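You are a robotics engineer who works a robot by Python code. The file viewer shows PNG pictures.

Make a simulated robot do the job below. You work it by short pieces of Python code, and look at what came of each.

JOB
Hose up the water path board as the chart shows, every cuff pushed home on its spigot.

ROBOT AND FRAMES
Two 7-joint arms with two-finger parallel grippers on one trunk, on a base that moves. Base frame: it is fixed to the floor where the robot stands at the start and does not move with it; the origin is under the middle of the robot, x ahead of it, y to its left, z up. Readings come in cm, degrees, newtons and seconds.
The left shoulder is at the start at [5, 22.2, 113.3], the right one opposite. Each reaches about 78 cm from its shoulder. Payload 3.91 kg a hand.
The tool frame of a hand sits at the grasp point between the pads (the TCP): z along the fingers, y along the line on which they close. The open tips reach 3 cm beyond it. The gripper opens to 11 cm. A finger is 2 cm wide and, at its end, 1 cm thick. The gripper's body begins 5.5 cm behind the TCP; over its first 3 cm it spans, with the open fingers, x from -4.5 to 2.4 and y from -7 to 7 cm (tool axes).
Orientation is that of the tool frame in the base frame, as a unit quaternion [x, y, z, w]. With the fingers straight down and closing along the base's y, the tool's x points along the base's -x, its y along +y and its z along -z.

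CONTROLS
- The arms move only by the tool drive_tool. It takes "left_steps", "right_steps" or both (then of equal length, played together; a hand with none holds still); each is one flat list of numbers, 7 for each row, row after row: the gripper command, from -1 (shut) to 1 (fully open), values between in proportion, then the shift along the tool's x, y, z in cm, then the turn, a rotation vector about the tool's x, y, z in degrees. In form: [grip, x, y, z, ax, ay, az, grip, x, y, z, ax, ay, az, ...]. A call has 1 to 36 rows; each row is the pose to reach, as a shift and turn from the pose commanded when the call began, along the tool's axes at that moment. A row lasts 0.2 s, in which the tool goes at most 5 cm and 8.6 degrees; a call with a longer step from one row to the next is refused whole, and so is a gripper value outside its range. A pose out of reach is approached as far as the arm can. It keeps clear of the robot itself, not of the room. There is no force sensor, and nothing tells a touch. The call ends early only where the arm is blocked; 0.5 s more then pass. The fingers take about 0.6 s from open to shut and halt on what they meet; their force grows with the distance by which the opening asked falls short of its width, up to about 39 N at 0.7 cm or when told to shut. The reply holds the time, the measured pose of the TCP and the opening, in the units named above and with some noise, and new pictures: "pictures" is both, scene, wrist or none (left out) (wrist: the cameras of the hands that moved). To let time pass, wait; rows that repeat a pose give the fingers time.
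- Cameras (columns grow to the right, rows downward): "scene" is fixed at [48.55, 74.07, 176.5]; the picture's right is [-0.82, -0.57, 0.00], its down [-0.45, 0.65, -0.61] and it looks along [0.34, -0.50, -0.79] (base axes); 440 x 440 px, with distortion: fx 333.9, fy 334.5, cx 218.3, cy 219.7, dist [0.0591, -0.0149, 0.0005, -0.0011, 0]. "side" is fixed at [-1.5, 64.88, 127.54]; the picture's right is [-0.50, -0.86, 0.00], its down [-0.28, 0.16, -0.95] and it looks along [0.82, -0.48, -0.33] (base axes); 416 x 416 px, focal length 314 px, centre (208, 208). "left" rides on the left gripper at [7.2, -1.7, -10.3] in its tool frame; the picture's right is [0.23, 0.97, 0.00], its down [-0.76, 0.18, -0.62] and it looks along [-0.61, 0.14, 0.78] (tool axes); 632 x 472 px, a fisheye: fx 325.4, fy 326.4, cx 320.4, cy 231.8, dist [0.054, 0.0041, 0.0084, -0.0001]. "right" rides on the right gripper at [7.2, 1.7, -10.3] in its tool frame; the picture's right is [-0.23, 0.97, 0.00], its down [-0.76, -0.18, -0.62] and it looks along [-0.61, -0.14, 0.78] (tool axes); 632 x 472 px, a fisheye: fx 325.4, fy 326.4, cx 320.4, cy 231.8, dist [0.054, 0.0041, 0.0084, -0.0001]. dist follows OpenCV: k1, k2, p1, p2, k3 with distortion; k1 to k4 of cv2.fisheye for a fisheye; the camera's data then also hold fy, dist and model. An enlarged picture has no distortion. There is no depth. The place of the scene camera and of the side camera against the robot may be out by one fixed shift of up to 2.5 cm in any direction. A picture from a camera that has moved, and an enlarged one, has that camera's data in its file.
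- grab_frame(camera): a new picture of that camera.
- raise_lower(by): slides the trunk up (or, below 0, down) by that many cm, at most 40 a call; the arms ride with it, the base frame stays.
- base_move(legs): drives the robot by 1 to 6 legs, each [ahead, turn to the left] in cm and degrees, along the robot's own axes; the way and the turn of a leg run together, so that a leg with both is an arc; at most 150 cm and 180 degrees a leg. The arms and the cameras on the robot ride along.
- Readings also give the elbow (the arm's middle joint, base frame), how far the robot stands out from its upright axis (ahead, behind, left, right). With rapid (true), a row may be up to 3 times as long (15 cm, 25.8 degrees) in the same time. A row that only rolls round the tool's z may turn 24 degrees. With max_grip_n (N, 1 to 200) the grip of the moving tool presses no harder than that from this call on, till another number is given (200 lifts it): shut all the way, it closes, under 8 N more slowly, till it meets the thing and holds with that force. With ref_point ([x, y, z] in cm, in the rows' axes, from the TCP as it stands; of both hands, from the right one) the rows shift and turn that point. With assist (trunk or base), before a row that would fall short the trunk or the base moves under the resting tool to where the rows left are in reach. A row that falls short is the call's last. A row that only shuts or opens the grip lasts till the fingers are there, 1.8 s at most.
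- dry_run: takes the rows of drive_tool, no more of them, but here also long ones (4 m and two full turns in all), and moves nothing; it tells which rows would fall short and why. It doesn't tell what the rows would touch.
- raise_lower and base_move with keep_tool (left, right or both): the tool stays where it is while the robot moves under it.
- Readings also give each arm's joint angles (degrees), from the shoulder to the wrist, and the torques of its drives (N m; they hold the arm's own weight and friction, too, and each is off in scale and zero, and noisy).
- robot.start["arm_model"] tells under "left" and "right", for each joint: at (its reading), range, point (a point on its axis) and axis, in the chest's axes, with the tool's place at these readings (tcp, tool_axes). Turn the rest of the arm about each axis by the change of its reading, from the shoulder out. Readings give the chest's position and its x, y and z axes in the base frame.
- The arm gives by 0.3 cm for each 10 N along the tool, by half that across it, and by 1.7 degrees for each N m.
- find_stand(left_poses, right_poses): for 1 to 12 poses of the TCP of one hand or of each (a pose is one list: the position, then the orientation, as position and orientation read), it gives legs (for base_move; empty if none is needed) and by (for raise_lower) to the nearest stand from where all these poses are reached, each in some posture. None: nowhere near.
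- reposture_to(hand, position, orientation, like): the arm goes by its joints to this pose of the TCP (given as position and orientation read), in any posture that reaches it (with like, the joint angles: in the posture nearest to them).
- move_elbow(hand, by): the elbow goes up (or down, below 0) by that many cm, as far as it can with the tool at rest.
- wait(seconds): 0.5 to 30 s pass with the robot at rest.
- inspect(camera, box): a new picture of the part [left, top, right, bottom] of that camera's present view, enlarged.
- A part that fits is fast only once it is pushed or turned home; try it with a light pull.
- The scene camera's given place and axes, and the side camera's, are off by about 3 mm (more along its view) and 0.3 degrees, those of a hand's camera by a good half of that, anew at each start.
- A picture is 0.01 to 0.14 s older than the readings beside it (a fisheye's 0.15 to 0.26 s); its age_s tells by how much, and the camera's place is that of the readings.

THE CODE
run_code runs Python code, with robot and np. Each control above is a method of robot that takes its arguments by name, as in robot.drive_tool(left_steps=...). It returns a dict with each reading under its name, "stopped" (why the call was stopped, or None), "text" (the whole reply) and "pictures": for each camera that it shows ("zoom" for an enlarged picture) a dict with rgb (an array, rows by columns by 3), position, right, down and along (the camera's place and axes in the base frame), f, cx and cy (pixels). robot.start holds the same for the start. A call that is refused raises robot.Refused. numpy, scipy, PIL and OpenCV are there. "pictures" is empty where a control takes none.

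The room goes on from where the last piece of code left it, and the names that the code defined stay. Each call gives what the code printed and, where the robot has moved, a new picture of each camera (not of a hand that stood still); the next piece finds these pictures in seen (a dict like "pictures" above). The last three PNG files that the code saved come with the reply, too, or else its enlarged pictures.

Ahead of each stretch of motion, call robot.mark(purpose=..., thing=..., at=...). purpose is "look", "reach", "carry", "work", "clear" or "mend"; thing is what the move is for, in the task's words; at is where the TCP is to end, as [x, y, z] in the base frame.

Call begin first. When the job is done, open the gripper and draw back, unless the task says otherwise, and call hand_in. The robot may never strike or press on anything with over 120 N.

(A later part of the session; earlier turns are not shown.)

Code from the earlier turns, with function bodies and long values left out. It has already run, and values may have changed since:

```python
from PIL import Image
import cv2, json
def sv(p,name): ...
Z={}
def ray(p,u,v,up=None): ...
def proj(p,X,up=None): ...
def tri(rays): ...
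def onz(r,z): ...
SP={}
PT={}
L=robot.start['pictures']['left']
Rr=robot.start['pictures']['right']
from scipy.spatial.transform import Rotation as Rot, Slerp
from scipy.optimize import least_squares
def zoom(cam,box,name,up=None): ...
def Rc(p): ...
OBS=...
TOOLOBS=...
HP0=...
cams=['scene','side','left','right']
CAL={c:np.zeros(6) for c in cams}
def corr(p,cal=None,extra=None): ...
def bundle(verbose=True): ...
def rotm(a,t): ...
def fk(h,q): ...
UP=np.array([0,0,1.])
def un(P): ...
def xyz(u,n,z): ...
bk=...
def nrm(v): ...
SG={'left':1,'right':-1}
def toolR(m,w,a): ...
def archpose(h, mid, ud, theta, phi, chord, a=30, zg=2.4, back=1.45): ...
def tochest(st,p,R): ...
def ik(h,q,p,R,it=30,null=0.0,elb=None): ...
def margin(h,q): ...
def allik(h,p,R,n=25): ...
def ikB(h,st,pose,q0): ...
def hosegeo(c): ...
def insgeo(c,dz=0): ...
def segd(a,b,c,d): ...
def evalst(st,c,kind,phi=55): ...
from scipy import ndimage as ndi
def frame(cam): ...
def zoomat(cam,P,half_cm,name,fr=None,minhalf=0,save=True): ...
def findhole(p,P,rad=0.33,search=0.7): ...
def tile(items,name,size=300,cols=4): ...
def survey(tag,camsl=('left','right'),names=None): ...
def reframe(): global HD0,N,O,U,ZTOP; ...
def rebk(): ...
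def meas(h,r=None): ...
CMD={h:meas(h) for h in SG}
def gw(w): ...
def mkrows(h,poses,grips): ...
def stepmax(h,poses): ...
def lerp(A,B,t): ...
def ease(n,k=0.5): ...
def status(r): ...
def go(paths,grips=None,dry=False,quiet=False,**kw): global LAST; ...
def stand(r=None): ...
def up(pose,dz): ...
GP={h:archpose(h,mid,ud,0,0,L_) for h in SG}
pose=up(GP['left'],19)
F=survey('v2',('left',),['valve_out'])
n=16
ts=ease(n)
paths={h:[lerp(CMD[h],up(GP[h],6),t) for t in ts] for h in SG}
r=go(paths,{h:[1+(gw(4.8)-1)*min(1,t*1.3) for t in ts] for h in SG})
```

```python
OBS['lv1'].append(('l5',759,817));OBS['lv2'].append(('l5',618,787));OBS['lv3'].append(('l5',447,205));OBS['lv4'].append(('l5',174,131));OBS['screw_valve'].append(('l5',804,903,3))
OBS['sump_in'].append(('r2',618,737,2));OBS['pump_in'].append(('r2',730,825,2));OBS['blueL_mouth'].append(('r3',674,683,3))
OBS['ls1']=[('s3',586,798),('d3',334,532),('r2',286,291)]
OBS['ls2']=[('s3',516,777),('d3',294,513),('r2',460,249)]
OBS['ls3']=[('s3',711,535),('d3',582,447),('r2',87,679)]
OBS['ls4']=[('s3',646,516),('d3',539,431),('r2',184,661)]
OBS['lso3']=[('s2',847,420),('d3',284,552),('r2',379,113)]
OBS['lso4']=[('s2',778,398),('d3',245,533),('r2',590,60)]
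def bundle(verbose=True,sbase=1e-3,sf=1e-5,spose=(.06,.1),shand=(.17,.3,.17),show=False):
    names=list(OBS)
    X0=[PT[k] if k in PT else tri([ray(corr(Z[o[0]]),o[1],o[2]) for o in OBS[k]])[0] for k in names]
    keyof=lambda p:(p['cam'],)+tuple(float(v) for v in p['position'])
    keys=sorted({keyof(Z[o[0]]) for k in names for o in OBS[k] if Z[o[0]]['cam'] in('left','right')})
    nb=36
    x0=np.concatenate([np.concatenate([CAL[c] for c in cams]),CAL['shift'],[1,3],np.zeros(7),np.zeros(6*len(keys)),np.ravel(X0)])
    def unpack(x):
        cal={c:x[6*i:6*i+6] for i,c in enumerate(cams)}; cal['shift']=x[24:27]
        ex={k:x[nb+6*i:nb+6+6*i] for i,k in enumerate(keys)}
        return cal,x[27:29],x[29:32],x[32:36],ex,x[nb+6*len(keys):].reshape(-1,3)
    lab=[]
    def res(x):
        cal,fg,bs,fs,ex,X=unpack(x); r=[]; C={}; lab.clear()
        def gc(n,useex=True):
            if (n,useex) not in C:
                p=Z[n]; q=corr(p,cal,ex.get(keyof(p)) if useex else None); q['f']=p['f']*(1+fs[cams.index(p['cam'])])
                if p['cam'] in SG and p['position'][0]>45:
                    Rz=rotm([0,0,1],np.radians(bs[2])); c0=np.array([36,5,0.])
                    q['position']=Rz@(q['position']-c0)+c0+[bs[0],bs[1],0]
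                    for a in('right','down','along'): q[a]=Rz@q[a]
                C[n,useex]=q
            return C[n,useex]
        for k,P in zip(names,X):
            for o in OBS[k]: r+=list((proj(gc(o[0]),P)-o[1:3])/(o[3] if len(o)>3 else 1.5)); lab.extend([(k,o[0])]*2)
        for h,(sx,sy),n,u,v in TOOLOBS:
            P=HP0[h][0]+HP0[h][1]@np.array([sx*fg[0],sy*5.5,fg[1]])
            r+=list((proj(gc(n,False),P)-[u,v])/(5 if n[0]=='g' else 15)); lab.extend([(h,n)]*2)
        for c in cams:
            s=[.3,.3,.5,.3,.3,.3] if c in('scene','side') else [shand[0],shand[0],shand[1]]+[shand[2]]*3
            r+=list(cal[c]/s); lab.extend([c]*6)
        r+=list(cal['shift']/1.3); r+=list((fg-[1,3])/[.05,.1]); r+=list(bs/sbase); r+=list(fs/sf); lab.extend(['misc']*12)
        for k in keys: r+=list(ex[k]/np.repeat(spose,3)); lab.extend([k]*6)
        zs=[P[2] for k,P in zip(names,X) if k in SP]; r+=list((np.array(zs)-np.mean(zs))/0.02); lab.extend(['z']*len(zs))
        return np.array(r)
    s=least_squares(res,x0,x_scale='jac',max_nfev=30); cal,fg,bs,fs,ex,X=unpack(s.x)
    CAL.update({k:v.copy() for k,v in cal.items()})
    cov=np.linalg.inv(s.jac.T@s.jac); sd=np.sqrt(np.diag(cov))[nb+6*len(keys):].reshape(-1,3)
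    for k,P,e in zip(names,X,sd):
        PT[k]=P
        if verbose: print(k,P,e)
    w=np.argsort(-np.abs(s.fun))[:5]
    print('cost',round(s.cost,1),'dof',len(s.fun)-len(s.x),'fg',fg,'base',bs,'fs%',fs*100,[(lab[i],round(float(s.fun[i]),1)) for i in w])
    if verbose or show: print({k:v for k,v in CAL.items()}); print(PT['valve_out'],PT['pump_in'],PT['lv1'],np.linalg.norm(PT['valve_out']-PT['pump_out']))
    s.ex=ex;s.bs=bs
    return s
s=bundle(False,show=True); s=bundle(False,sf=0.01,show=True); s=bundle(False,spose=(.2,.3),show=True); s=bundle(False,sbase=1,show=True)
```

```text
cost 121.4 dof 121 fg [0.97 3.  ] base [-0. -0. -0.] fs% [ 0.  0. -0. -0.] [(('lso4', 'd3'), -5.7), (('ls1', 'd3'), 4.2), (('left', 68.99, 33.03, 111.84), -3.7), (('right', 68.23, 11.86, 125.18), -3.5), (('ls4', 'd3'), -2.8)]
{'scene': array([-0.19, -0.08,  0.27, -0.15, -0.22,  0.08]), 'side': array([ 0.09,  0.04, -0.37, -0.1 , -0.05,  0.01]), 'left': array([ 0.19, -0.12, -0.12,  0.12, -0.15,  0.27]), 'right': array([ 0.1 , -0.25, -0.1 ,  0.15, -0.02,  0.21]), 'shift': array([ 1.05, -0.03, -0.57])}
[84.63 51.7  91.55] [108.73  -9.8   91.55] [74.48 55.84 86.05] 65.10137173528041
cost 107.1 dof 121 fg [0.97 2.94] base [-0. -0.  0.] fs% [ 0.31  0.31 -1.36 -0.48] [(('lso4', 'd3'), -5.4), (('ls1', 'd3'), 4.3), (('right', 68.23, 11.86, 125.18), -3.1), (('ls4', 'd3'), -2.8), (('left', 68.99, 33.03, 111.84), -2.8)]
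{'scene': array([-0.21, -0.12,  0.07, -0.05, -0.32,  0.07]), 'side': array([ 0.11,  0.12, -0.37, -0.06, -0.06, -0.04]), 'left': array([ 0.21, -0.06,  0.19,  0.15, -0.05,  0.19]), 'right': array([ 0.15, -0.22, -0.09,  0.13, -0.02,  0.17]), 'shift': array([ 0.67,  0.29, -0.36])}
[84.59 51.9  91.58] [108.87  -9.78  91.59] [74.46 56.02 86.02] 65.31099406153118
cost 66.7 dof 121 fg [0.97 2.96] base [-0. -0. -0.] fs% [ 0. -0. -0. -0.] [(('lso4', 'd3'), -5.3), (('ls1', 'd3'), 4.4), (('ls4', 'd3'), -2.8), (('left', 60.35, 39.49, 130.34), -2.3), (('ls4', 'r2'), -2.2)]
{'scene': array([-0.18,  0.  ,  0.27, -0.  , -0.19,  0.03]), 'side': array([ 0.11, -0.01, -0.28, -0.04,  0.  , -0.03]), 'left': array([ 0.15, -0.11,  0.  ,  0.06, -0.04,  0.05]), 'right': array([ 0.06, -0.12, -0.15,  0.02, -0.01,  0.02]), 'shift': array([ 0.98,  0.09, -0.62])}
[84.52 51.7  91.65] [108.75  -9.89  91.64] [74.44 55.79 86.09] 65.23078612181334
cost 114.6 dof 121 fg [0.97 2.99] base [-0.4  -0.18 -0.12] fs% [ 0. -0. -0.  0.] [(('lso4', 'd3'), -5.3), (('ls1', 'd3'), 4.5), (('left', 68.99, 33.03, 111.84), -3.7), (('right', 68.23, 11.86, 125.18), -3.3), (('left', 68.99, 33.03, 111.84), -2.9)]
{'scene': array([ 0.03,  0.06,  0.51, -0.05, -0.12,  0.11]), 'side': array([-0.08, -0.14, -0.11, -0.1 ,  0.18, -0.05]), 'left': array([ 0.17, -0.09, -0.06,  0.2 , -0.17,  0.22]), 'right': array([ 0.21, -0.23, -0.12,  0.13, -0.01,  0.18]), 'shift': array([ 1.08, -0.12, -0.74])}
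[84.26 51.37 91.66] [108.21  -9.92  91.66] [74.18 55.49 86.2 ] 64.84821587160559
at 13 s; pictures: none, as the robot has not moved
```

```python
OBS['lso4']=[OBS['lso4'][0],OBS['lso4'][2]]; OBS['ls1']=[OBS['ls1'][0],OBS['ls1'][2]]
s=bundle(False,spose=(.2,.3),show=True); reframe(); rebk()
for k,v in s.ex.items(): print(k,v)
for k in SP: print(k,un(PT[k]))
for k in bk: print(k,un(PT[k]))
zoom('left',[275,40,405,170],'l6')
def projn(c,X):
    Xc=(np.atleast_2d(X)-c['position'])@np.array([c['right'],c['down'],c['along']]).T
    return np.c_[c['f']*Xc[:,0]/Xc[:,2]+c['cx'],c['f']*Xc[:,1]/Xc[:,2]+c['cy']]
DIM=dict(r=1.1,L=4.05,ring=0.55,groove=1.75,rr=1.13)
def cuffpts(c,M,m,D,ang=65,srange=(0.9,3.7)):
    # M mouth centre, m unit vector out of the mouth. returns dict name->(3D pts, 3D pts displaced along the search normal)
    v=c['position']-M; vp=v-(v@m)*m; dist=np.linalg.norm(vp); e1=vp/dist; e2=np.cross(m,e1); out={}
    a=np.radians(np.linspace(-ang,ang,21))[:,None]; rad=np.cos(a)*e1+np.sin(a)*e2
    for nm,s_,r_ in(('ring',D['ring'],D['rr']),('groove',D['groove'],D['r'])):
        out[nm]=(M-m*s_+rad*r_,M-m*s_+(np.cos(a+.02)*e1+np.sin(a+.02)*e2)*r_)
    if v@m<0: out['rim']=(M+rad*D['r'],M+(np.cos(a+.02)*e1+np.sin(a+.02)*e2)*D['r'])
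    al=np.arccos(D['r']/dist); ss=np.linspace(*srange,14)[:,None]
    for nm,sg in(('sa',1),('sb',-1)):
        P=M-m*ss+D['r']*(np.cos(al)*e1+sg*np.sin(al)*e2); out[nm]=(P,P-m*0.02)
    return out
def chroma(im,col):
    im=np.asarray(im,float); R,G,B=im[...,0],im[...,1],im[...,2]; S=R+G+B+25
    return {'yellow':(np.minimum(R,G)-B)/S,'red':(R-np.maximum(G,B))/S,'green':(G-R)/S,'blue':(B-R)/S}[col]
def edges(p,c,col,M,m,D,rngcm,use=None,**kw):
    g=np.log(ndi.gaussian_filter(np.asarray(p['rgb'],float).max(2),0.8)+8); ch=ndi.gaussian_filter(chroma(p['rgb'],col),0.8)
    sc_=c['f']/((M-c['position'])@c['along']); out={}
    t=np.arange(-rngcm*sc_,rngcm*sc_+.01,0.5); H,W=g.shape
    ctr=projn(c,M-m*2)[0]
    for nm,(P,P2) in cuffpts(c,M,m,D,**kw).items():
        if use and nm not in use: continue
        a=projn(c,P);tg=projn(c,P2)-a; tg/=np.linalg.norm(tg,axis=1)[:,None]; nn=np.c_[-tg[:,1],tg[:,0]]
        nn*=np.sign(((a-ctr)*nn).sum(1))[:,None]
        def smp(im,off):
            q=a[:,None,:]+nn[:,None,:]*(t+off)[None,:,None]; return ndi.map_coordinates(im,[q[...,1],q[...,0]],order=1,mode='nearest')
        if nm=='ring':
            w=0.2*sc_; resp=np.minimum(smp(g,w),smp(g,-w))-(smp(g,0)+smp(g,w*.25)+smp(g,-w*.25))/3
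            resp=ndi.gaussian_filter1d(resp,max(1,0.1*sc_),axis=1); thr=0.25
        elif nm=='groove':
            w=max(2.5,0.06*sc_); resp=np.minimum(smp(g,w),smp(g,-w))-smp(g,0); thr=0.03
        else:
            w=max(1.5,0.03*sc_); resp=smp(ch,-w)-smp(ch,w); thr=0.035
        i=resp.argmax(1); ok=(resp.max(1)>thr)&(i>0)&(i<len(t)-1)&(a[:,0]>2)&(a[:,0]<W-3)&(a[:,1]>2)&(a[:,1]<H-3)
        out[nm]=(a+nn*t[i][:,None],nn,ok)
    return out,sc_
def drawcuff(p,c,M,m,D,E=None,k=1.5,**kw):
    im=cv2.resize(np.asarray(p['rgb']).astype(np.uint8),None,fx=k,fy=k,interpolation=cv2.INTER_CUBIC)
    for nm,(P,_) in cuffpts(c,M,m,D,**kw).items():
        for q in projn(c,P): cv2.circle(im,tuple(int(round(v)) for v in (q+.5)*k-.5),2,(255,0,255),-1)
    if E:
        for nm,(q,nn,ok) in E.items():
            for w in q[ok]: cv2.circle(im,tuple(int(round(v)) for v in (w+.5)*k-.5),1,(0,255,255),-1)
    return im
def fitcuff(views,col,M,m,D=None,freeD=False,prior=None,rngs=(0.6,0.35,0.2,0.12,0.1),use=None,**kw):
    D=dict(D or DIM); m=nrm(m); b1=nrm(np.cross(m,[0.3,0.2,1] if abs(m[2])<.8 else [1,0,0])); b2=np.cross(m,b1); m0=m
    keysD=['r','ring','groove'] if freeD else []
    x=np.r_[M,0,0,[D[k] for k in keysD]]
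    def un_(x):
        DD=dict(D); DD.update(zip(keysD,x[5:])); DD['rr']=DD['r']+0.03; return x[:3],nrm(m0+b1*x[3]+b2*x[4]),DD
    for rg in rngs:
        Es=[edges(p,c,col,*un_(x),rg,use,**kw) for p,c in views]
        def res(x):
            M_,m_,DD=un_(x); r=[]
            for (p,c),(E,sc_) in zip(views,Es):
                C=cuffpts(c,M_,m_,DD,**kw)
                for nm,(q,nn,ok) in E.items():
                    if nm in C: r+=list((((projn(c,C[nm][0])-q)*nn).sum(1)/sc_/0.02)[ok])
                    else: r+=[0]*int(ok.sum())
            if prior: r+=list(prior(M_,m_))
            return np.array(r)
        s=least_squares(res,x,loss='soft_l1' if rg>0.15 else 'cauchy'); x=s.x
    return (*un_(x),Es,float(np.median(np.abs(s.fun))*0.02),len(s.fun))
ims=[]
for col,side,pics in[('yellow','L',['s4','d4']),('red','L',['s4','d4']),('green','L',['s6','d4']),('yellow','R',['s6','d3'])]:
    mid,ud,L_=hosegeo(col); m=ud*(1 if side=='L' else -1); M=PT[col+side+'_back']+m*4.05
    views=[(Z[n],corr(Z[n])) for n in pics]
    M,m,DD,Es,e,n=fitcuff(views,col,M,m,freeD=True,rngs=(.4,.3,.2,.14)); print(col,side,un(M),m,{k:round(float(v),3) for k,v in DD.items()},round(e,3),n,'L',(M-PT[col+side+'_back'])@m)
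    ims.append(drawcuff(*views[1],M,m,DD,Es[1][0],k=2))
Image.fromarray(ims[0]).save('t.png')
```

```text
cost 39.1 dof 117 fg [0.97 2.97] base [-0. -0. -0.] fs% [ 0.  0. -0.  0.] [(('ls4', 'd3'), -2.7), (('left', 60.35, 39.49, 130.34), -2.2), (('ls4', 'r2'), -2.1), (('left', 68.99, 33.03, 111.84), -2.0), (('screw_valve', 'l4'), -1.5)]
{'scene': array([-0.18, -0.01,  0.25, -0.  , -0.2 ,  0.02]), 'side': array([ 0.11, -0.  , -0.28, -0.04,  0.  , -0.03]), 'left': array([ 0.15, -0.12,  0.  ,  0.06, -0.04,  0.05]), 'right': array([ 0.05, -0.08, -0.17,  0.06, -0.01,  0.01]), 'shift': array([ 0.97,  0.09, -0.61])}
[84.54 51.71 91.63] [108.8   -9.9   91.62] [74.46 55.79 86.07] 65.26395252185286
('left', 32.95, 26.11, 130.65) [ 0.04  0.04  0.06  0.05 -0.14  0.01]
('left', 60.35, 39.49, 130.34) [-0.45 -0.06  0.23 -0.14 -0.05 -0.43]
('left', 68.99, 33.03, 111.84) [-0.01 -0.18 -0.2  -0.59 -0.14  0.17]
('left', 69.06, 33.11, 98.85) [0.01 0.14 0.06 0.17 0.01 0.03]
('right', 68.23, 11.86, 125.18) [-0.1  -0.16  0.05  0.13  0.22 -0.42]
('right', 71.5, 19.57, 98.82) [ 0.23 -0.01 -0.03 -0.06  0.31  0.23]
valve_out [19.09  0.05 91.63]
pocket_out [ 6.05 11.09 91.63]
pocket_vent [-1.   11.08 91.63]
pocket_in [ 0.    0.   91.63]
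soft_in [-15.07  11.11  91.63]
soft_out [-15.07   0.07  91.63]
sump_drain [-28.13  11.11  91.63]
sump_in [-34.16   0.06  91.63]
pump_in [-46.2   11.08  91.62]
pump_out [-46.18   0.06  91.63]
yellowL_back [ 15.29 -21.14  85.91]
redL_back [ 19.63 -28.46  85.95]
redR_back [-16.28 -27.83  85.58]
yellowR_back [-20.62 -21.25  85.67]
greenR_back [-38.38 -14.22  85.78]
blueR_back [-66.5  -24.34  85.68]
blueL_back [-31.04 -19.48  86.  ]
greenL_back [ -2.81 -15.27  85.77]
yellow L [ 24.37 -21.    85.62] [-0.19  0.98 -0.06] {'r': 1.041, 'L': 4.05, 'ring': 5.628, 'groove': 6.781, 'rr': 1.071} 0.01 77 L 9.085385490904201
numpy/_core/fromnumeric.py:3860: RuntimeWarning: Mean of empty slice.
  return _methods._mean(a, axis=axis, dtype=dtype,
numpy/_core/_methods.py:144: RuntimeWarning: invalid value encountered in scalar divide
  ret = ret.dtype.type(ret / rcount)
red L [-1001.73    -3.97   104.9 ] [-0.23  0.97 -0.02] {'r': 1.087, 'L': 4.05, 'ring': -1025.332, 'groove': -1024.172, 'rr': 1.117} nan 0 L -1021.8241247779468
green L [ -2.48 -15.29  85.94] [-0.25  0.97 -0.03] {'r': 1.083, 'L': 4.05, 'ring': -3.306, 'groove': -2.162, 'rr': 1.113} 0.011 83 L 0.33287353576956186
yellow R [-24.12 -21.4   85.91] [ 0.19 -0.98  0.02] {'r': 1.009, 'L': 4.05, 'ring': 0.6, 'groove': 1.698, 'rr': 1.039} 0.014 156 L 3.5085711464610663
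at 13 s; pictures: l6.png, t.png
```

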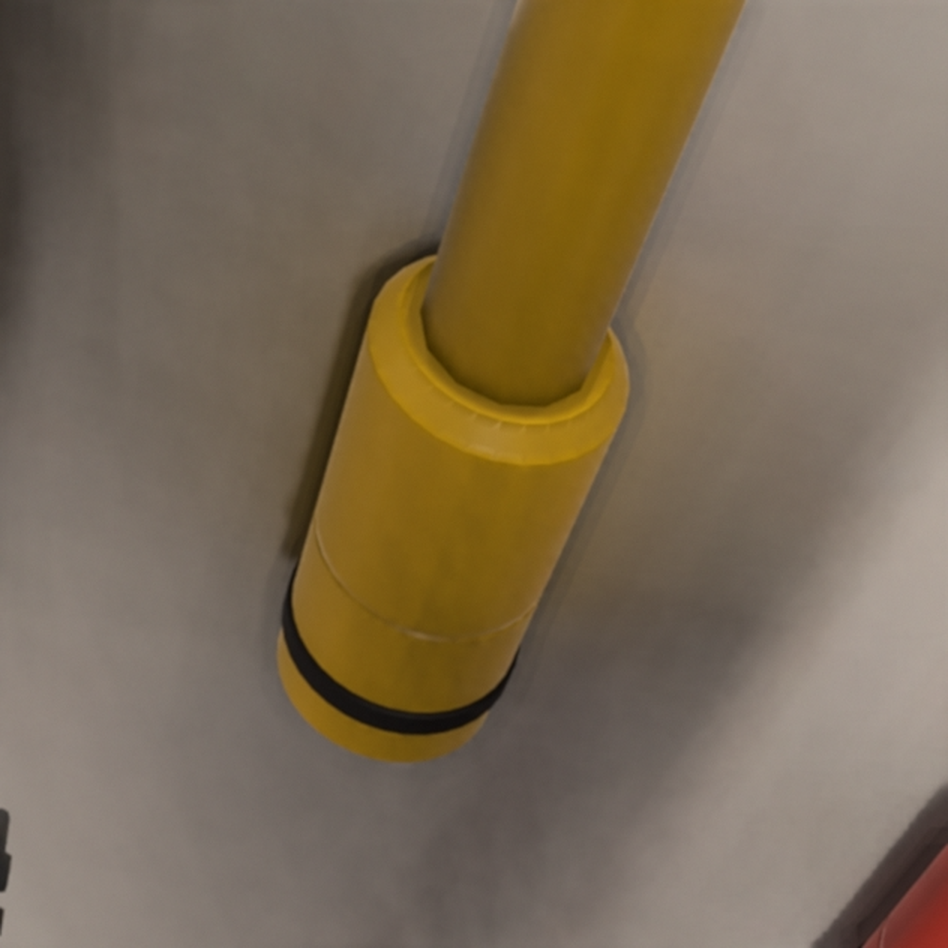

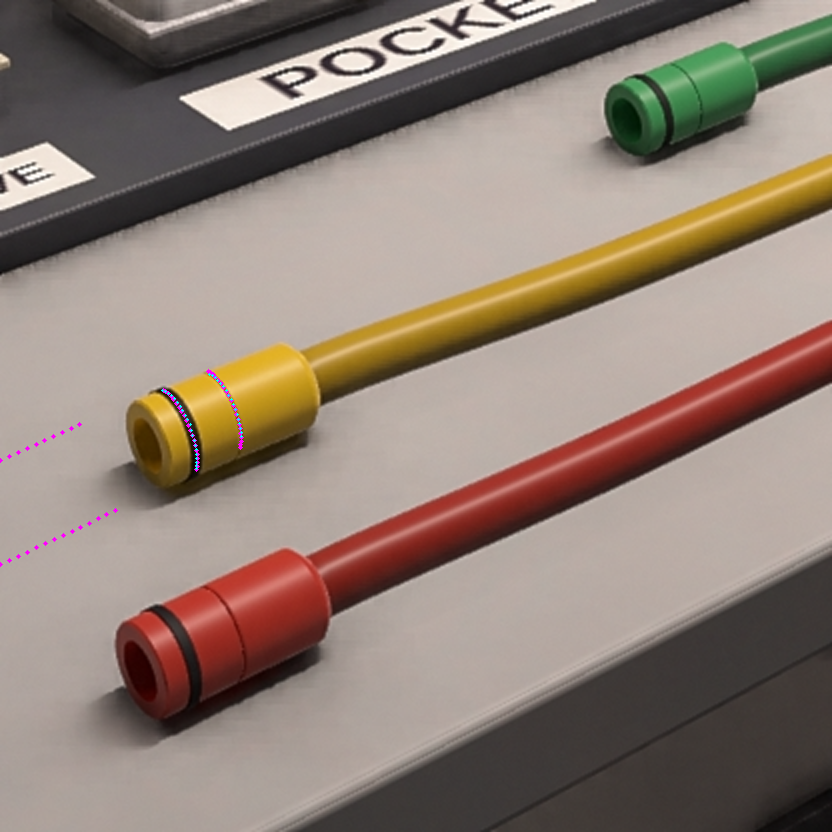

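```python
def fitcuff(views,col,M,m,D=None,freeD=(),prior=None,rngs=(0.6,0.35,0.2,0.12,0.1),use=None,**kw):
    D=dict(D or DIM); m=nrm(m); b1=nrm(np.cross(m,[0.3,0.2,1] if abs(m[2])<.8 else [1,0,0])); b2=np.cross(m,b1); m0=m
    keysD=list(freeD)
    x=np.r_[M,0,0,[D[k] for k in keysD]]; x00=x.copy()
    def un_(x):
        DD=dict(D); DD.update(zip(keysD,x[5:])); DD['rr']=DD['r']+0.03; return x[:3],nrm(m0+b1*x[3]+b2*x[4]),DD
    for rg in rngs:
        Es=[edges(p,c,col,*un_(x),rg,use,**kw) for p,c in views]
        def res(x):
            M_,m_,DD=un_(x); r=[]
            for (p,c),(E,sc_) in zip(views,Es):
                C=cuffpts(c,M_,m_,DD,**kw)
                for nm,(q,nn,ok) in E.items():
                    if nm in C: r+=list((((projn(c,C[nm][0])-q)*nn).sum(1)/sc_/0.02)[ok])
                    else: r+=[0]*int(ok.sum())
            if prior: r+=list(prior(M_,m_))
            r+=list((x-x00)/np.r_[1,1,1,.2,.2,[.3]*len(keysD)])
            return np.array(r)
        s=least_squares(res,x,loss='soft_l1' if rg>0.15 else 'cauchy'); x=s.x
    return (*un_(x),Es,float(np.median(np.abs(s.fun))*0.02),len(s.fun))
for col,side,pics in[('yellow','L',['s4']),('yellow','L',['d4']),('red','L',['s4']),('red','L',['d4']),('green','L',['s6']),('yellow','R',['s6']),('red','R',['s6']),('red','R',['d3']),('blue','R',['s5'])]:
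    mid,ud,L_=hosegeo(col); m=ud*(1 if side=='L' else -1); M=PT[col+side+'_back']+m*3.9; M[2]=85.85
    views=[(Z[n],corr(Z[n])) for n in pics]
    M,m,DD,Es,e,n=fitcuff(views,col,M,m,freeD=('r','groove')+(('ring',) if side=='R' else ()),prior=lambda M,m:[(M[2]-85.85)/.01,m[2]/.002],rngs=(.4,.3,.2,.14)); print(col,side,pics,un(M),m,{k:round(float(v),3) for k,v in DD.items()},round(e,3),n,'L',(M-PT[col+side+'_back'])@m)
```

```text
yellow L ['s4'] [ 19.33 -21.    85.85] [-0.2   0.98 -0.  ] {'r': 1.005, 'L': 4.05, 'ring': 0.55, 'groove': 1.735, 'rr': 1.035} 0.002 75 L 4.0406143381220625
yellow L ['d4'] [ 19.4  -21.22  85.85] [-0.16  0.99 -0.  ] {'r': 1.179, 'L': 4.05, 'ring': 0.55, 'groove': 1.699, 'rr': 1.209} 0.003 70 L 4.097301096446439
red L ['s4'] [ 23.66 -28.35  85.85] [-0.22  0.98 -0.  ] {'r': 1.007, 'L': 4.05, 'ring': 0.55, 'groove': 1.712, 'rr': 1.037} 0.002 76 L 4.032731977100405
red L ['d4'] [ 23.69 -28.49  85.85] [-0.19  0.98  0.  ] {'r': 1.141, 'L': 4.05, 'ring': 0.55, 'groove': 1.71, 'rr': 1.171} 0.005 71 L 4.058411833408544
green L ['s6'] [  1.34 -15.43  85.85] [-0.23  0.97 -0.  ] {'r': 0.996, 'L': 4.05, 'ring': 0.55, 'groove': 1.705, 'rr': 1.026} 0.002 79 L 4.158839967277845
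yellow R ['s6'] [-24.13 -21.38  85.85] [ 0.2  -0.98  0.  ] {'r': 1.016, 'L': 4.05, 'ring': 0.614, 'groove': 1.709, 'rr': 1.046} 0.005 94 L 3.5145859985488013
red R ['s6'] [-19.78 -27.92  85.85] [ 0.21 -0.98  0.  ] {'r': 1.012, 'L': 4.05, 'ring': 0.601, 'groove': 1.716, 'rr': 1.042} 0.012 94 L 3.5003063121673343
red R ['d3'] [-19.95 -27.89  85.85] [ 0.19 -0.98  0.  ] {'r': 0.957, 'L': 4.05, 'ring': 0.563, 'groove': 1.688, 'rr': 0.987} 0.008 89 L 3.6757237814022026
blue R ['s5'] [-70.04 -25.03  85.85] [ 0.07 -1.    0.  ] {'r': 0.998, 'L': 4.05, 'ring': 0.61, 'groove': 0.57, 'rr': 1.028} 0.001 101 L 3.600294050042753
at 13 s; pictures: none, as the robot has not moved
```

```python
DIM=dict(r=1.0,L=3.85,ring=0.6,groove=1.72,rr=1.03)
CF={}; ims=[]
for h,n,side in(('left','l6','L'),('right','r3','R')):
    mid,ud,L_=hosegeo('yellow'); m=ud*SG[h]; M=PT['yellow'+side+'_back']+m*(4.1 if side=='L' else 3.55); M[2]=85.87
    p=Z[n]; c=corr(p,extra=s.ex.get((h,)+tuple(float(v) for v in p['position'])))
    M,m,DD,Es,e,k=fitcuff([(p,c)],'yellow',M,m,prior=lambda M,m:[m[2]/.01],srange=(0.9,3.3),use=('ring','rim','sa','sb'))
    print(h,'with pose corr',un(M),m,e,k)
    c=corr(p); M=M-(corr(p,extra=s.ex.get((h,)+tuple(float(v) for v in p['position'])))['position']-c['position'])
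    M,m,DD,Es,e,k=fitcuff([(p,c)],'yellow',M,m,prior=lambda M,m:[m[2]/.01],srange=(0.9,3.3),use=('ring','rim','sa','sb'))
    print(h,'as read',M,un(M),m,e,k); CF[h]=(M,m); ims.append(drawcuff(p,c,M,m,DD,Es[0][0],k=1,srange=(0.9,3.3)))
    pt,Rt=CMD[h]; print(' cam in tool',Rt.T@(p['position']-pt), (Rt.T@Rc(p)).T.round(3))
Image.fromarray(np.hstack(ims)).save('t.png')
zoom('left',[225,120,425,270],'l7');zoom('right',[225,120,425,270],'r4')
for h,n in(('left','l7'),('right','r4')):
    pt,Rt=CMD[h]
    for sx in(1,-1):
        for sy in(-1,1): print(h,sx,sy,proj(corr(Z[n]),pt+Rt@np.array([sx*0.97,sy*2.4,2.97])))
```

```text
left with pose corr [ 17.54 -20.95  86.71] [-0.3   0.79 -0.53] 0.01304417112153648 62
left as read [64.61 44.77 87.34] [ 16.41 -20.89  87.34] [-0.28  0.76 -0.59] 0.010685710089230338 73
 cam in tool [  7.24  -1.8  -10.38] [[ 0.23  0.97  0.  ]
 [-0.76  0.18 -0.62]
 [-0.61  0.14  0.78]]
right with pose corr [-24.15 -21.24  86.05] [ 0.79 -0.61 -0.  ] 0.005796571879390851 16
right as read [72.12  5.52 86.39] [-23.55 -21.63  86.39] [ 0.2  -0.98  0.  ] 0.0019621152253198734 76
 cam in tool [  7.36   1.38 -10.42] [[-0.23  0.97 -0.01]
 [-0.76 -0.18 -0.62]
 [-0.6  -0.14  0.78]]
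left 1 -1 [230.05 285.45]
left 1 1 [696.84 387.17]
left -1 -1 [204.78 452.99]
left -1 1 [638.27 540.06]
right 1 -1 [227.46 395.04]
right 1 1 [687.79 293.83]
right -1 -1 [283.69 545.72]
right -1 1 [711.76 458.6 ]
at 13 s; pictures: t.png, l7.png, r4.png
```

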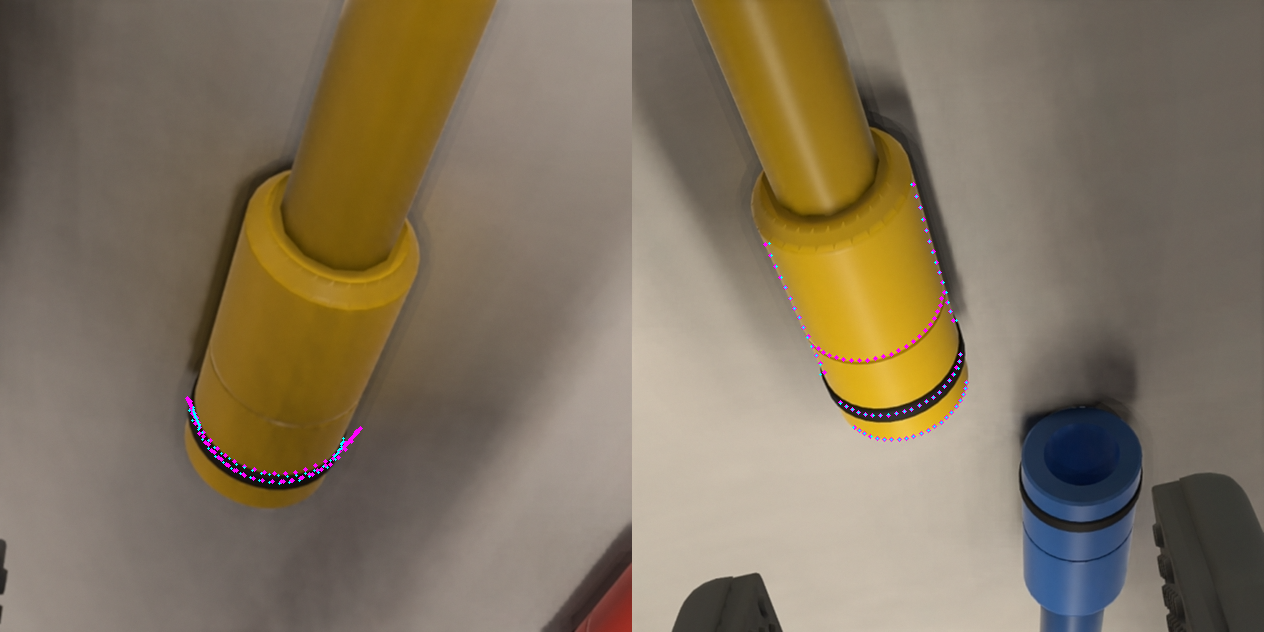

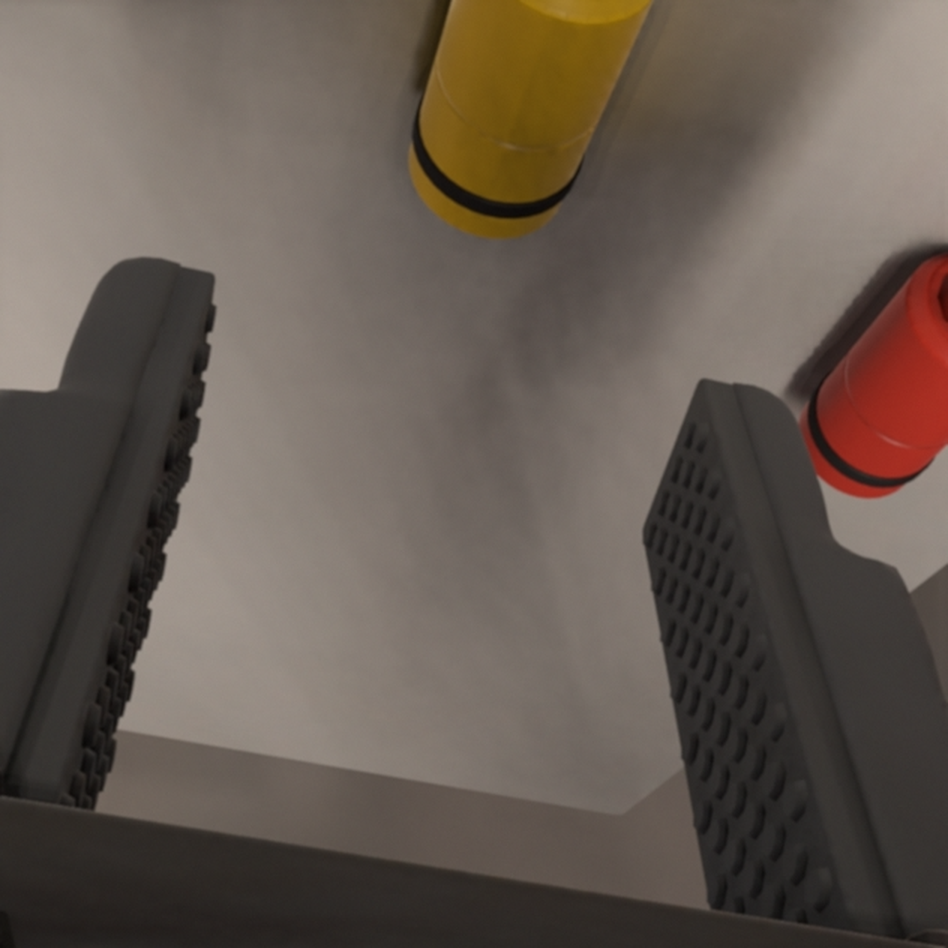

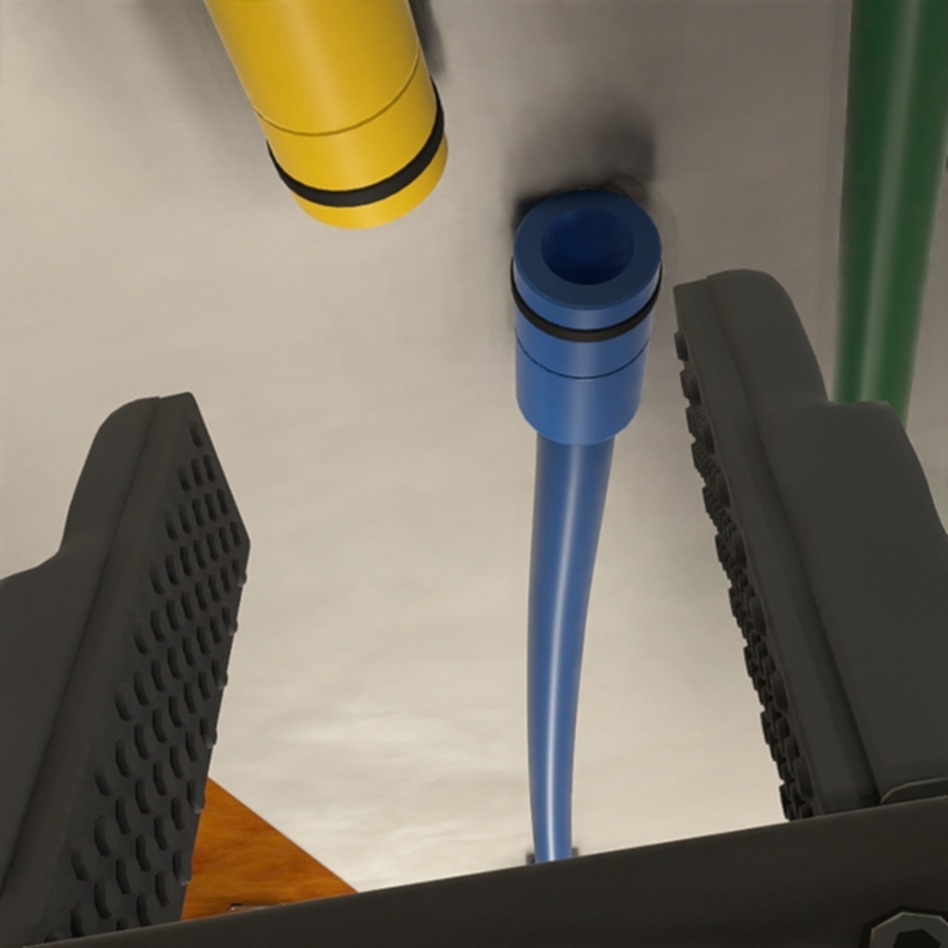

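```python
def mountR(h):
    s_=SG[h]; M=np.array([[0.2277*s_,0.9737,0],[-0.7615,0.178*s_,-0.6233],[-0.607,0.142*s_,0.782]]).T
    U_,_,Vt=np.linalg.svd(M); return U_@Vt
MP={h:np.array([7.2,-1.7*SG[h],-10.3]) for h in SG}
HC={h:CAL[h].copy() for h in SG}
def tcam(p,hc=None):
    h=p['cam']; x=(hc or HC)[h]; R=mountR(h); q=dict(p); q['position']=MP[h]+R@x[:3]
    q['right'],q['down'],q['along']=(R@Rot.from_rotvec(np.radians(x[3:])).as_matrix()).T; return q
FO=[('l7',4.8,1,-1,215,275),('l7',4.8,1,1,700,379),('l7',4.8,-1,1,643,532),('r4',4.8,1,-1,190,392),('r4',4.8,-1,-1,249,545),('r4',4.8,1,1,674,287),
    ('l1',10.98,1,1,966,400),('l1',10.98,-1,1,797,717),('l2',10.98,-1,-1,391,255)]
Lp=dict(L,cam='left');Rp=dict(Rr,cam='right')
SO=[(Lp,-1,0,113,272),(Lp,-1,1,212,293),(Lp,1,1,451,326),(Lp,1,0,519,331),(Rp,-1,0,119,333),(Rp,-1,1,185,328),(Rp,1,1,420,296),(Rp,1,0,520,275)]
def res(x):
    hc={'left':x[:6],'right':x[6:12]}; r=[]
    for n,w,sx,sy,u,v in FO: r+=list((proj(tcam(Z[n],hc),[sx*x[12],sy*(w/2+x[14]),x[13]])-[u,v])/(5 if w<5 else 9))
    for p,sy,i,u,v in SO: r+=list((proj(tcam(p,hc),[x[15],sy*x[17+i],x[16]])-[u,v])/1.2)
    for j,h in enumerate(SG): r+=list((hc[h]-CAL[h]*.5)/[.17,.17,.3,.17,.17,.17])
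    r+=list((x[12:]-[1,3,.08,2.3,-6.5,4.5,2.5])/[.04,.04,.06,.2,1,2,2]); return np.array(r)
ss=least_squares(res,np.r_[CAL['left'],CAL['right'],1,3,.08,2.3,-6.5,4.5,2.5]); print(ss.cost,ss.x,np.abs(ss.fun).max())
HC={'left':ss.x[:6],'right':ss.x[6:12]}
def fitcuff(views,col,M,m,D=None,freeD=(),prior=None,rngs=(0.6,0.35,0.2,0.12,0.1),use=('ring','rim','sa','sb'),**kw):
    D=dict(D or DIM); m=nrm(m); b1=nrm(np.cross(m,[0.3,0.2,1] if abs(m[2])<.8 else [1,0,0])); b2=np.cross(m,b1); m0=m
    keysD=list(freeD); x=np.r_[M,0,0,[D[k] for k in keysD]]; x00=x.copy()
    def un_(x):
        DD=dict(D); DD.update(zip(keysD,x[5:])); DD['rr']=DD['r']+0.03; return x[:3],nrm(m0+b1*x[3]+b2*x[4]),DD
    for rg in rngs:
        Es=[edges(p,c,col,*un_(x),rg,use,**kw) for p,c in views]; k=max(rg/3,0.02) if rg>0.15 else 0.02
        def res(x,raw=False):
            M_,m_,DD=un_(x); r=[]
            for (p,c),(E,sc_) in zip(views,Es):
                C=cuffpts(c,M_,m_,DD,**kw)
                for nm,(q,nn,ok) in E.items():
                    r+=list((((projn(c,C[nm][0])-q)*nn).sum(1)/sc_)[ok]) if nm in C else [0]*int(ok.sum())
            r=np.array(r)
            if raw: return r
            r=np.sign(r)*np.sqrt(np.log1p((r/k)**2))
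            return np.r_[r,prior(M_,m_) if prior else [],(x-x00)/np.r_[1,1,1,.2,.2,[.3]*len(keysD)]]
        x=least_squares(res,x).x
    r=res(x,True)
    return (*un_(x),Es,float(np.median(np.abs(r))),int((np.abs(r)<0.04).sum()))
def tblcuff(h,col,M0,m0,p=None,name='tc'):
    # cuff lying on the table, found in the hand's camera; result in the frame of the commanded pose
    pt,Rt=CMD[h]; Mt=Rt.T@(M0-pt); mt=Rt.T@m0; upt=Rt.T@UP
    p=p or tzoom(h,Mt-mt*1.5,3.2); c=tcam(p); best=None
    b=np.cross(mt,upt)
    for da in(0,.6,-.6):
        for db in(0,.5,-.5):
            o=fitcuff([(p,c)],col,Mt+mt*da+b*db,mt,prior=lambda M,m:[(m@upt)/.005],srange=(0.9,3.3),rngs=(.4,.25,.12,.1))
            if best is None or o[5]>best[5]: best=o
            if best[5]>=64: break
        if best[5]>=64: break
    M,m,DD,Es,e,k=best
    return pt+Rt@M,Rt@m,e,k,drawcuff(p,c,M,m,DD,Es[0][0],k=1,srange=(0.9,3.3))
def tzoom(h,Pt,half):
    fr=frame(h); c=tcam(fr); uv=proj(c,Pt); hp=max(half/np.linalg.norm(Pt-c['position'])*fr['f'],45)
    box=[max(0,uv[0]-hp),max(0,uv[1]-hp),min(632,uv[0]+hp),min(472,uv[1]+hp)]
    p=robot.inspect(camera=h,box=[int(round(b)) for b in box])['pictures']['zoom']; p['cam']=h; p['up']=1; return p
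ims=[]
for h,side in(('left','L'),('right','R')):
    mid,ud,L_=hosegeo('yellow'); m=ud*SG[h]; M=PT['yellow'+side+'_back']+m*(4.1 if side=='L' else 3.55); M[2]=85.87
    M1,m1,e,k,im=tblcuff(h,'yellow',M,m); CF[h]=(M1,m1); print(h,M1,un(M1),'vs',un(M),m1,e,k); ims.append(im)
Image.fromarray(np.hstack(ims)).save('t.png')
```

```text
1.626312743886836 [ 0.13 -0.04  0.   -0.04 -0.07 -0.    0.03 -0.1  -0.08  0.12 -0.04  0.05  0.97  3.    0.09  2.25 -6.31  4.65  2.56] 0.753533574088669
left [63.86 47.15 86.16] [ 18.89 -21.13  86.16] vs [ 19.39 -21.13  85.87] [-0.18  0.98  0.  ] 0.005587759653596458 65
right [72.37  5.47 86.48] [-23.65 -21.4   86.48] vs [-24.17 -21.26  85.87] [ 0.2  -0.98 -0.  ] 0.002289410782199749 69
at 13 s; pictures: t.png
```

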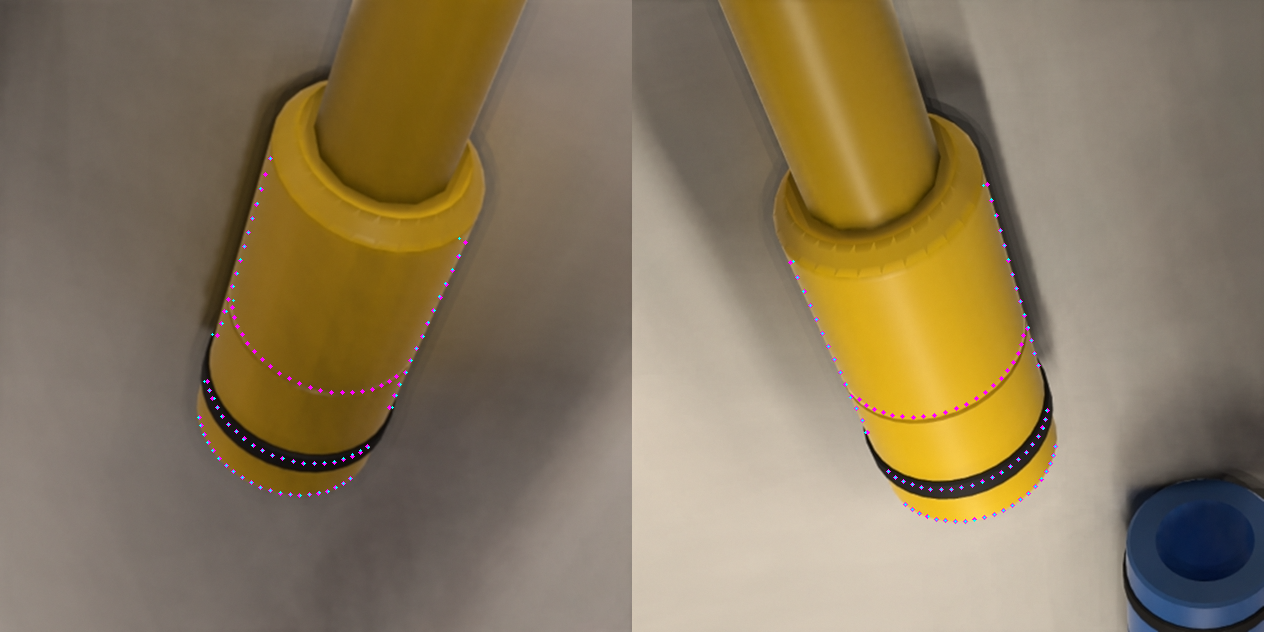

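```python
def chroma(im,col):
    im=np.asarray(im,float); R,G,B=im[...,0],im[...,1],im[...,2]; S=np.sqrt((R+G+B+25)*300)
    return {'yellow':(np.minimum(R,G)-B)/S,'red':(R-np.maximum(G,B))/S,'green':(G-R)/S,'blue':(B-R)/S}[col]
DIM=dict(r=1.04,L=3.95,ring=0.62,groove=1.76,rr=1.07)
A_=30;ZG=2.5;SGRIP=2.65
def grippose(M,m):
    m=nrm([m[0],m[1],0]); R=toolR(m,UP,A_); return M-m*SGRIP-R[:,2]*ZG,R
for h in SG:
    M1,m1,e,k,im=tblcuff(h,'yellow',*CF[h]); CF[h]=(M1,m1); print(h,M1,un(M1),m1,e,k); GP[h]=grippose(M1,m1)
ts=ease(4)
r=go({h:[lerp(CMD[h],up(GP[h],1.2),t) for t in ts] for h in SG})
ims=[]
for h in SG:
    M1,m1,e,k,im=tblcuff(h,'yellow',*CF[h]); print(h,M1,M1-CF[h][0],m1,e,k); CF[h]=(M1,m1); ims.append(im)
Image.fromarray(np.hstack(ims)).save('t.png')
```

```text
left [63.72 47.54 85.8 ] [ 19.31 -21.18  85.8 ] [-0.18  0.98  0.  ] 0.0035783898192826838 69
right [72.39  4.92 86.  ] [-24.18 -21.49  86.  ] [ 0.2  -0.98 -0.  ] 0.0005850035674214138 70
t 14.0 stopped None chest [35.87, 5.13, 113.16] [36.01, 4.66, 16.4]
left [64.36 43.5  89.24] err [-0.08 -0.21  0.08] rot [0.22 0.1  0.12] w 4.8 q [ 107.   46. -126.  119. -104.   91.  -24.] tq [9.81, -0.76, 4.42, 0.27, -0.21, 0.32, -0.04]
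right [71.57  8.82 89.21] err [-0.05  0.07 -0.15] rot [-0.14 -0.25  0.3 ] w 4.8 q [ 104.    4. -119.  100.  -77.   91.    4.] tq [9.95, 1.35, 5.81, -1.5, 0.05, 0.78, -0.1]
left [63.72 47.47 85.84] [-0.   -0.08  0.04] [-0.19  0.98  0.  ] 0.003905557493916223 61
right [72.29  4.91 85.98] [-0.1  -0.02 -0.02] [ 0.2  -0.98  0.  ] 0.0031210114054215747 69
at 14 s; pictures: scene, right, left, side, t.png
```

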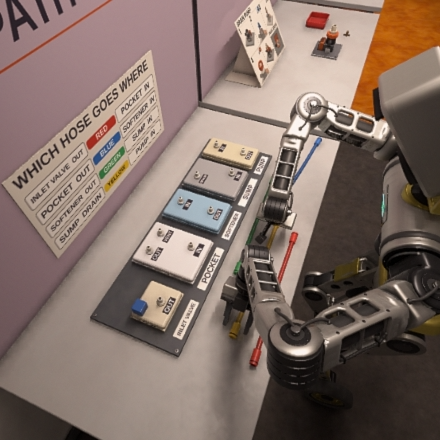

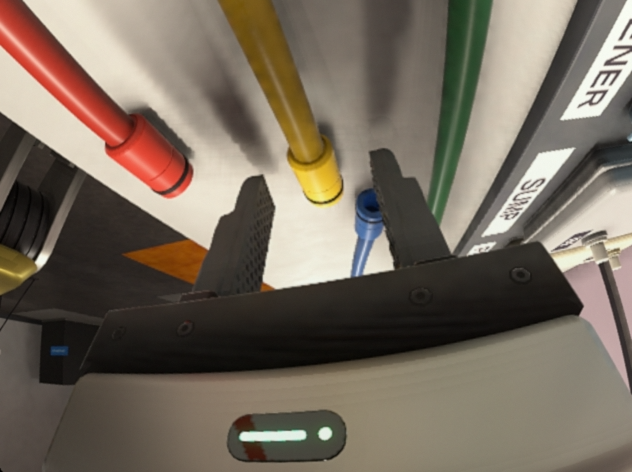

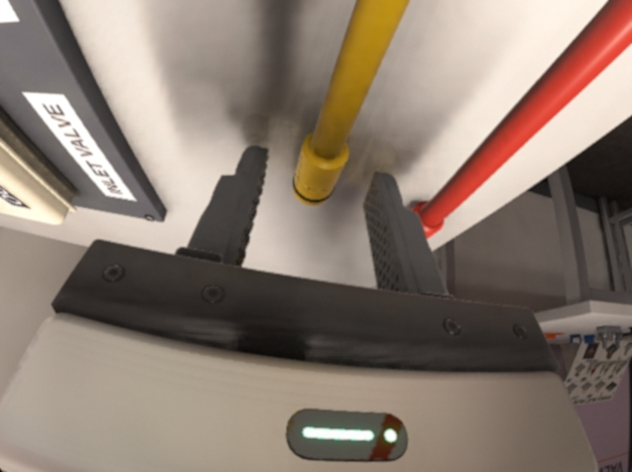

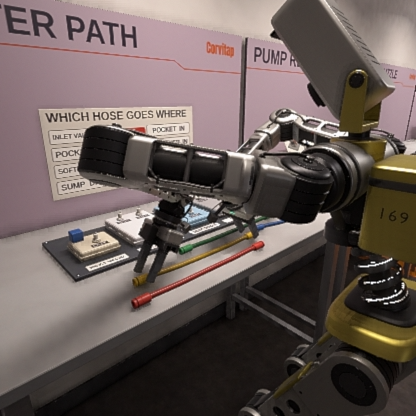

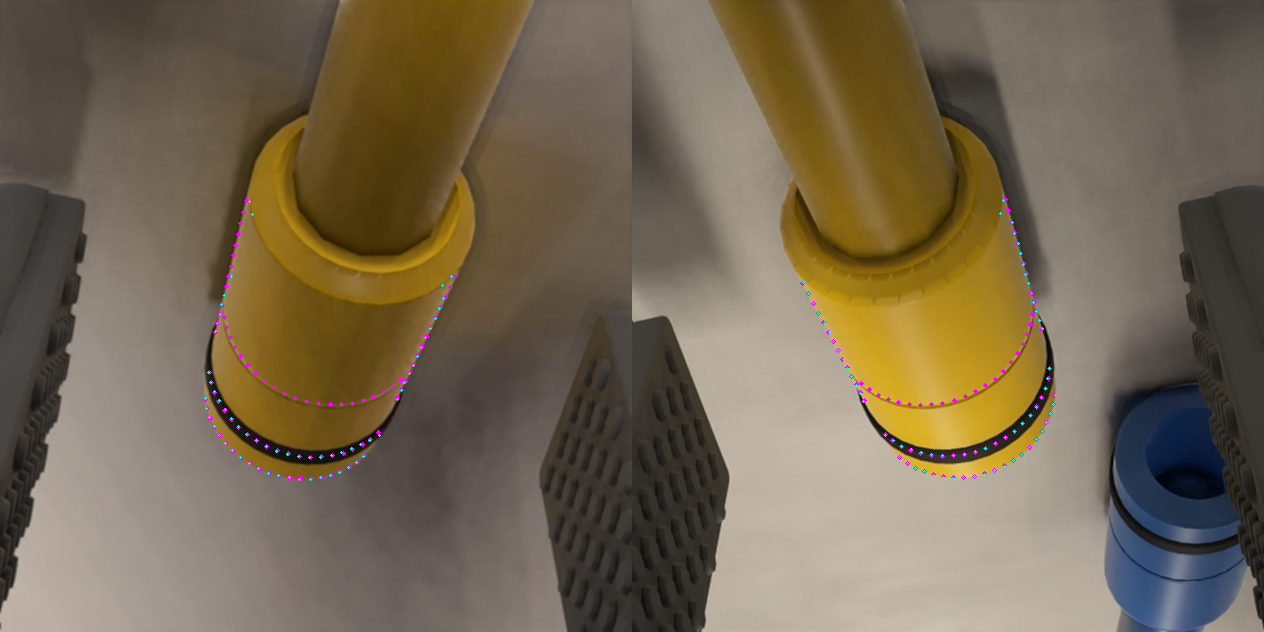

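```python
for h in SG: GP[h]=grippose(*CF[h])
r=go({h:[lerp(CMD[h],GP[h],.6),GP[h],GP[h],GP[h]] for h in SG},{h:[gw(4.2),gw(3.4),gw(2.6),-1] for h in SG})
```

```text
t 15.4 stopped None chest [35.84, 5.11, 113.16] [36.01, 4.66, 16.4]
left [64.48 43.59 88.13] err [ 0.02 -0.05  0.13] rot [ 0.23 -0.07  0.26] w 1.96 q [ 106.   46. -127.  118. -105.   90.  -23.] tq [8.92, -1.54, 4.1, 0.12, -0.12, -0.01, 0.04]
right [71.39  8.79 88.09] err [-0.13  0.06 -0.05] rot [-0.04 -0.23  0.05] w 1.97 q [ 103.    3. -120.  100.  -78.   90.    5.] tq [9.52, 1.19, 5.54, -1.13, 0.05, 0.63, -0.08]
at 15 s; pictures: scene, right, left, side
```

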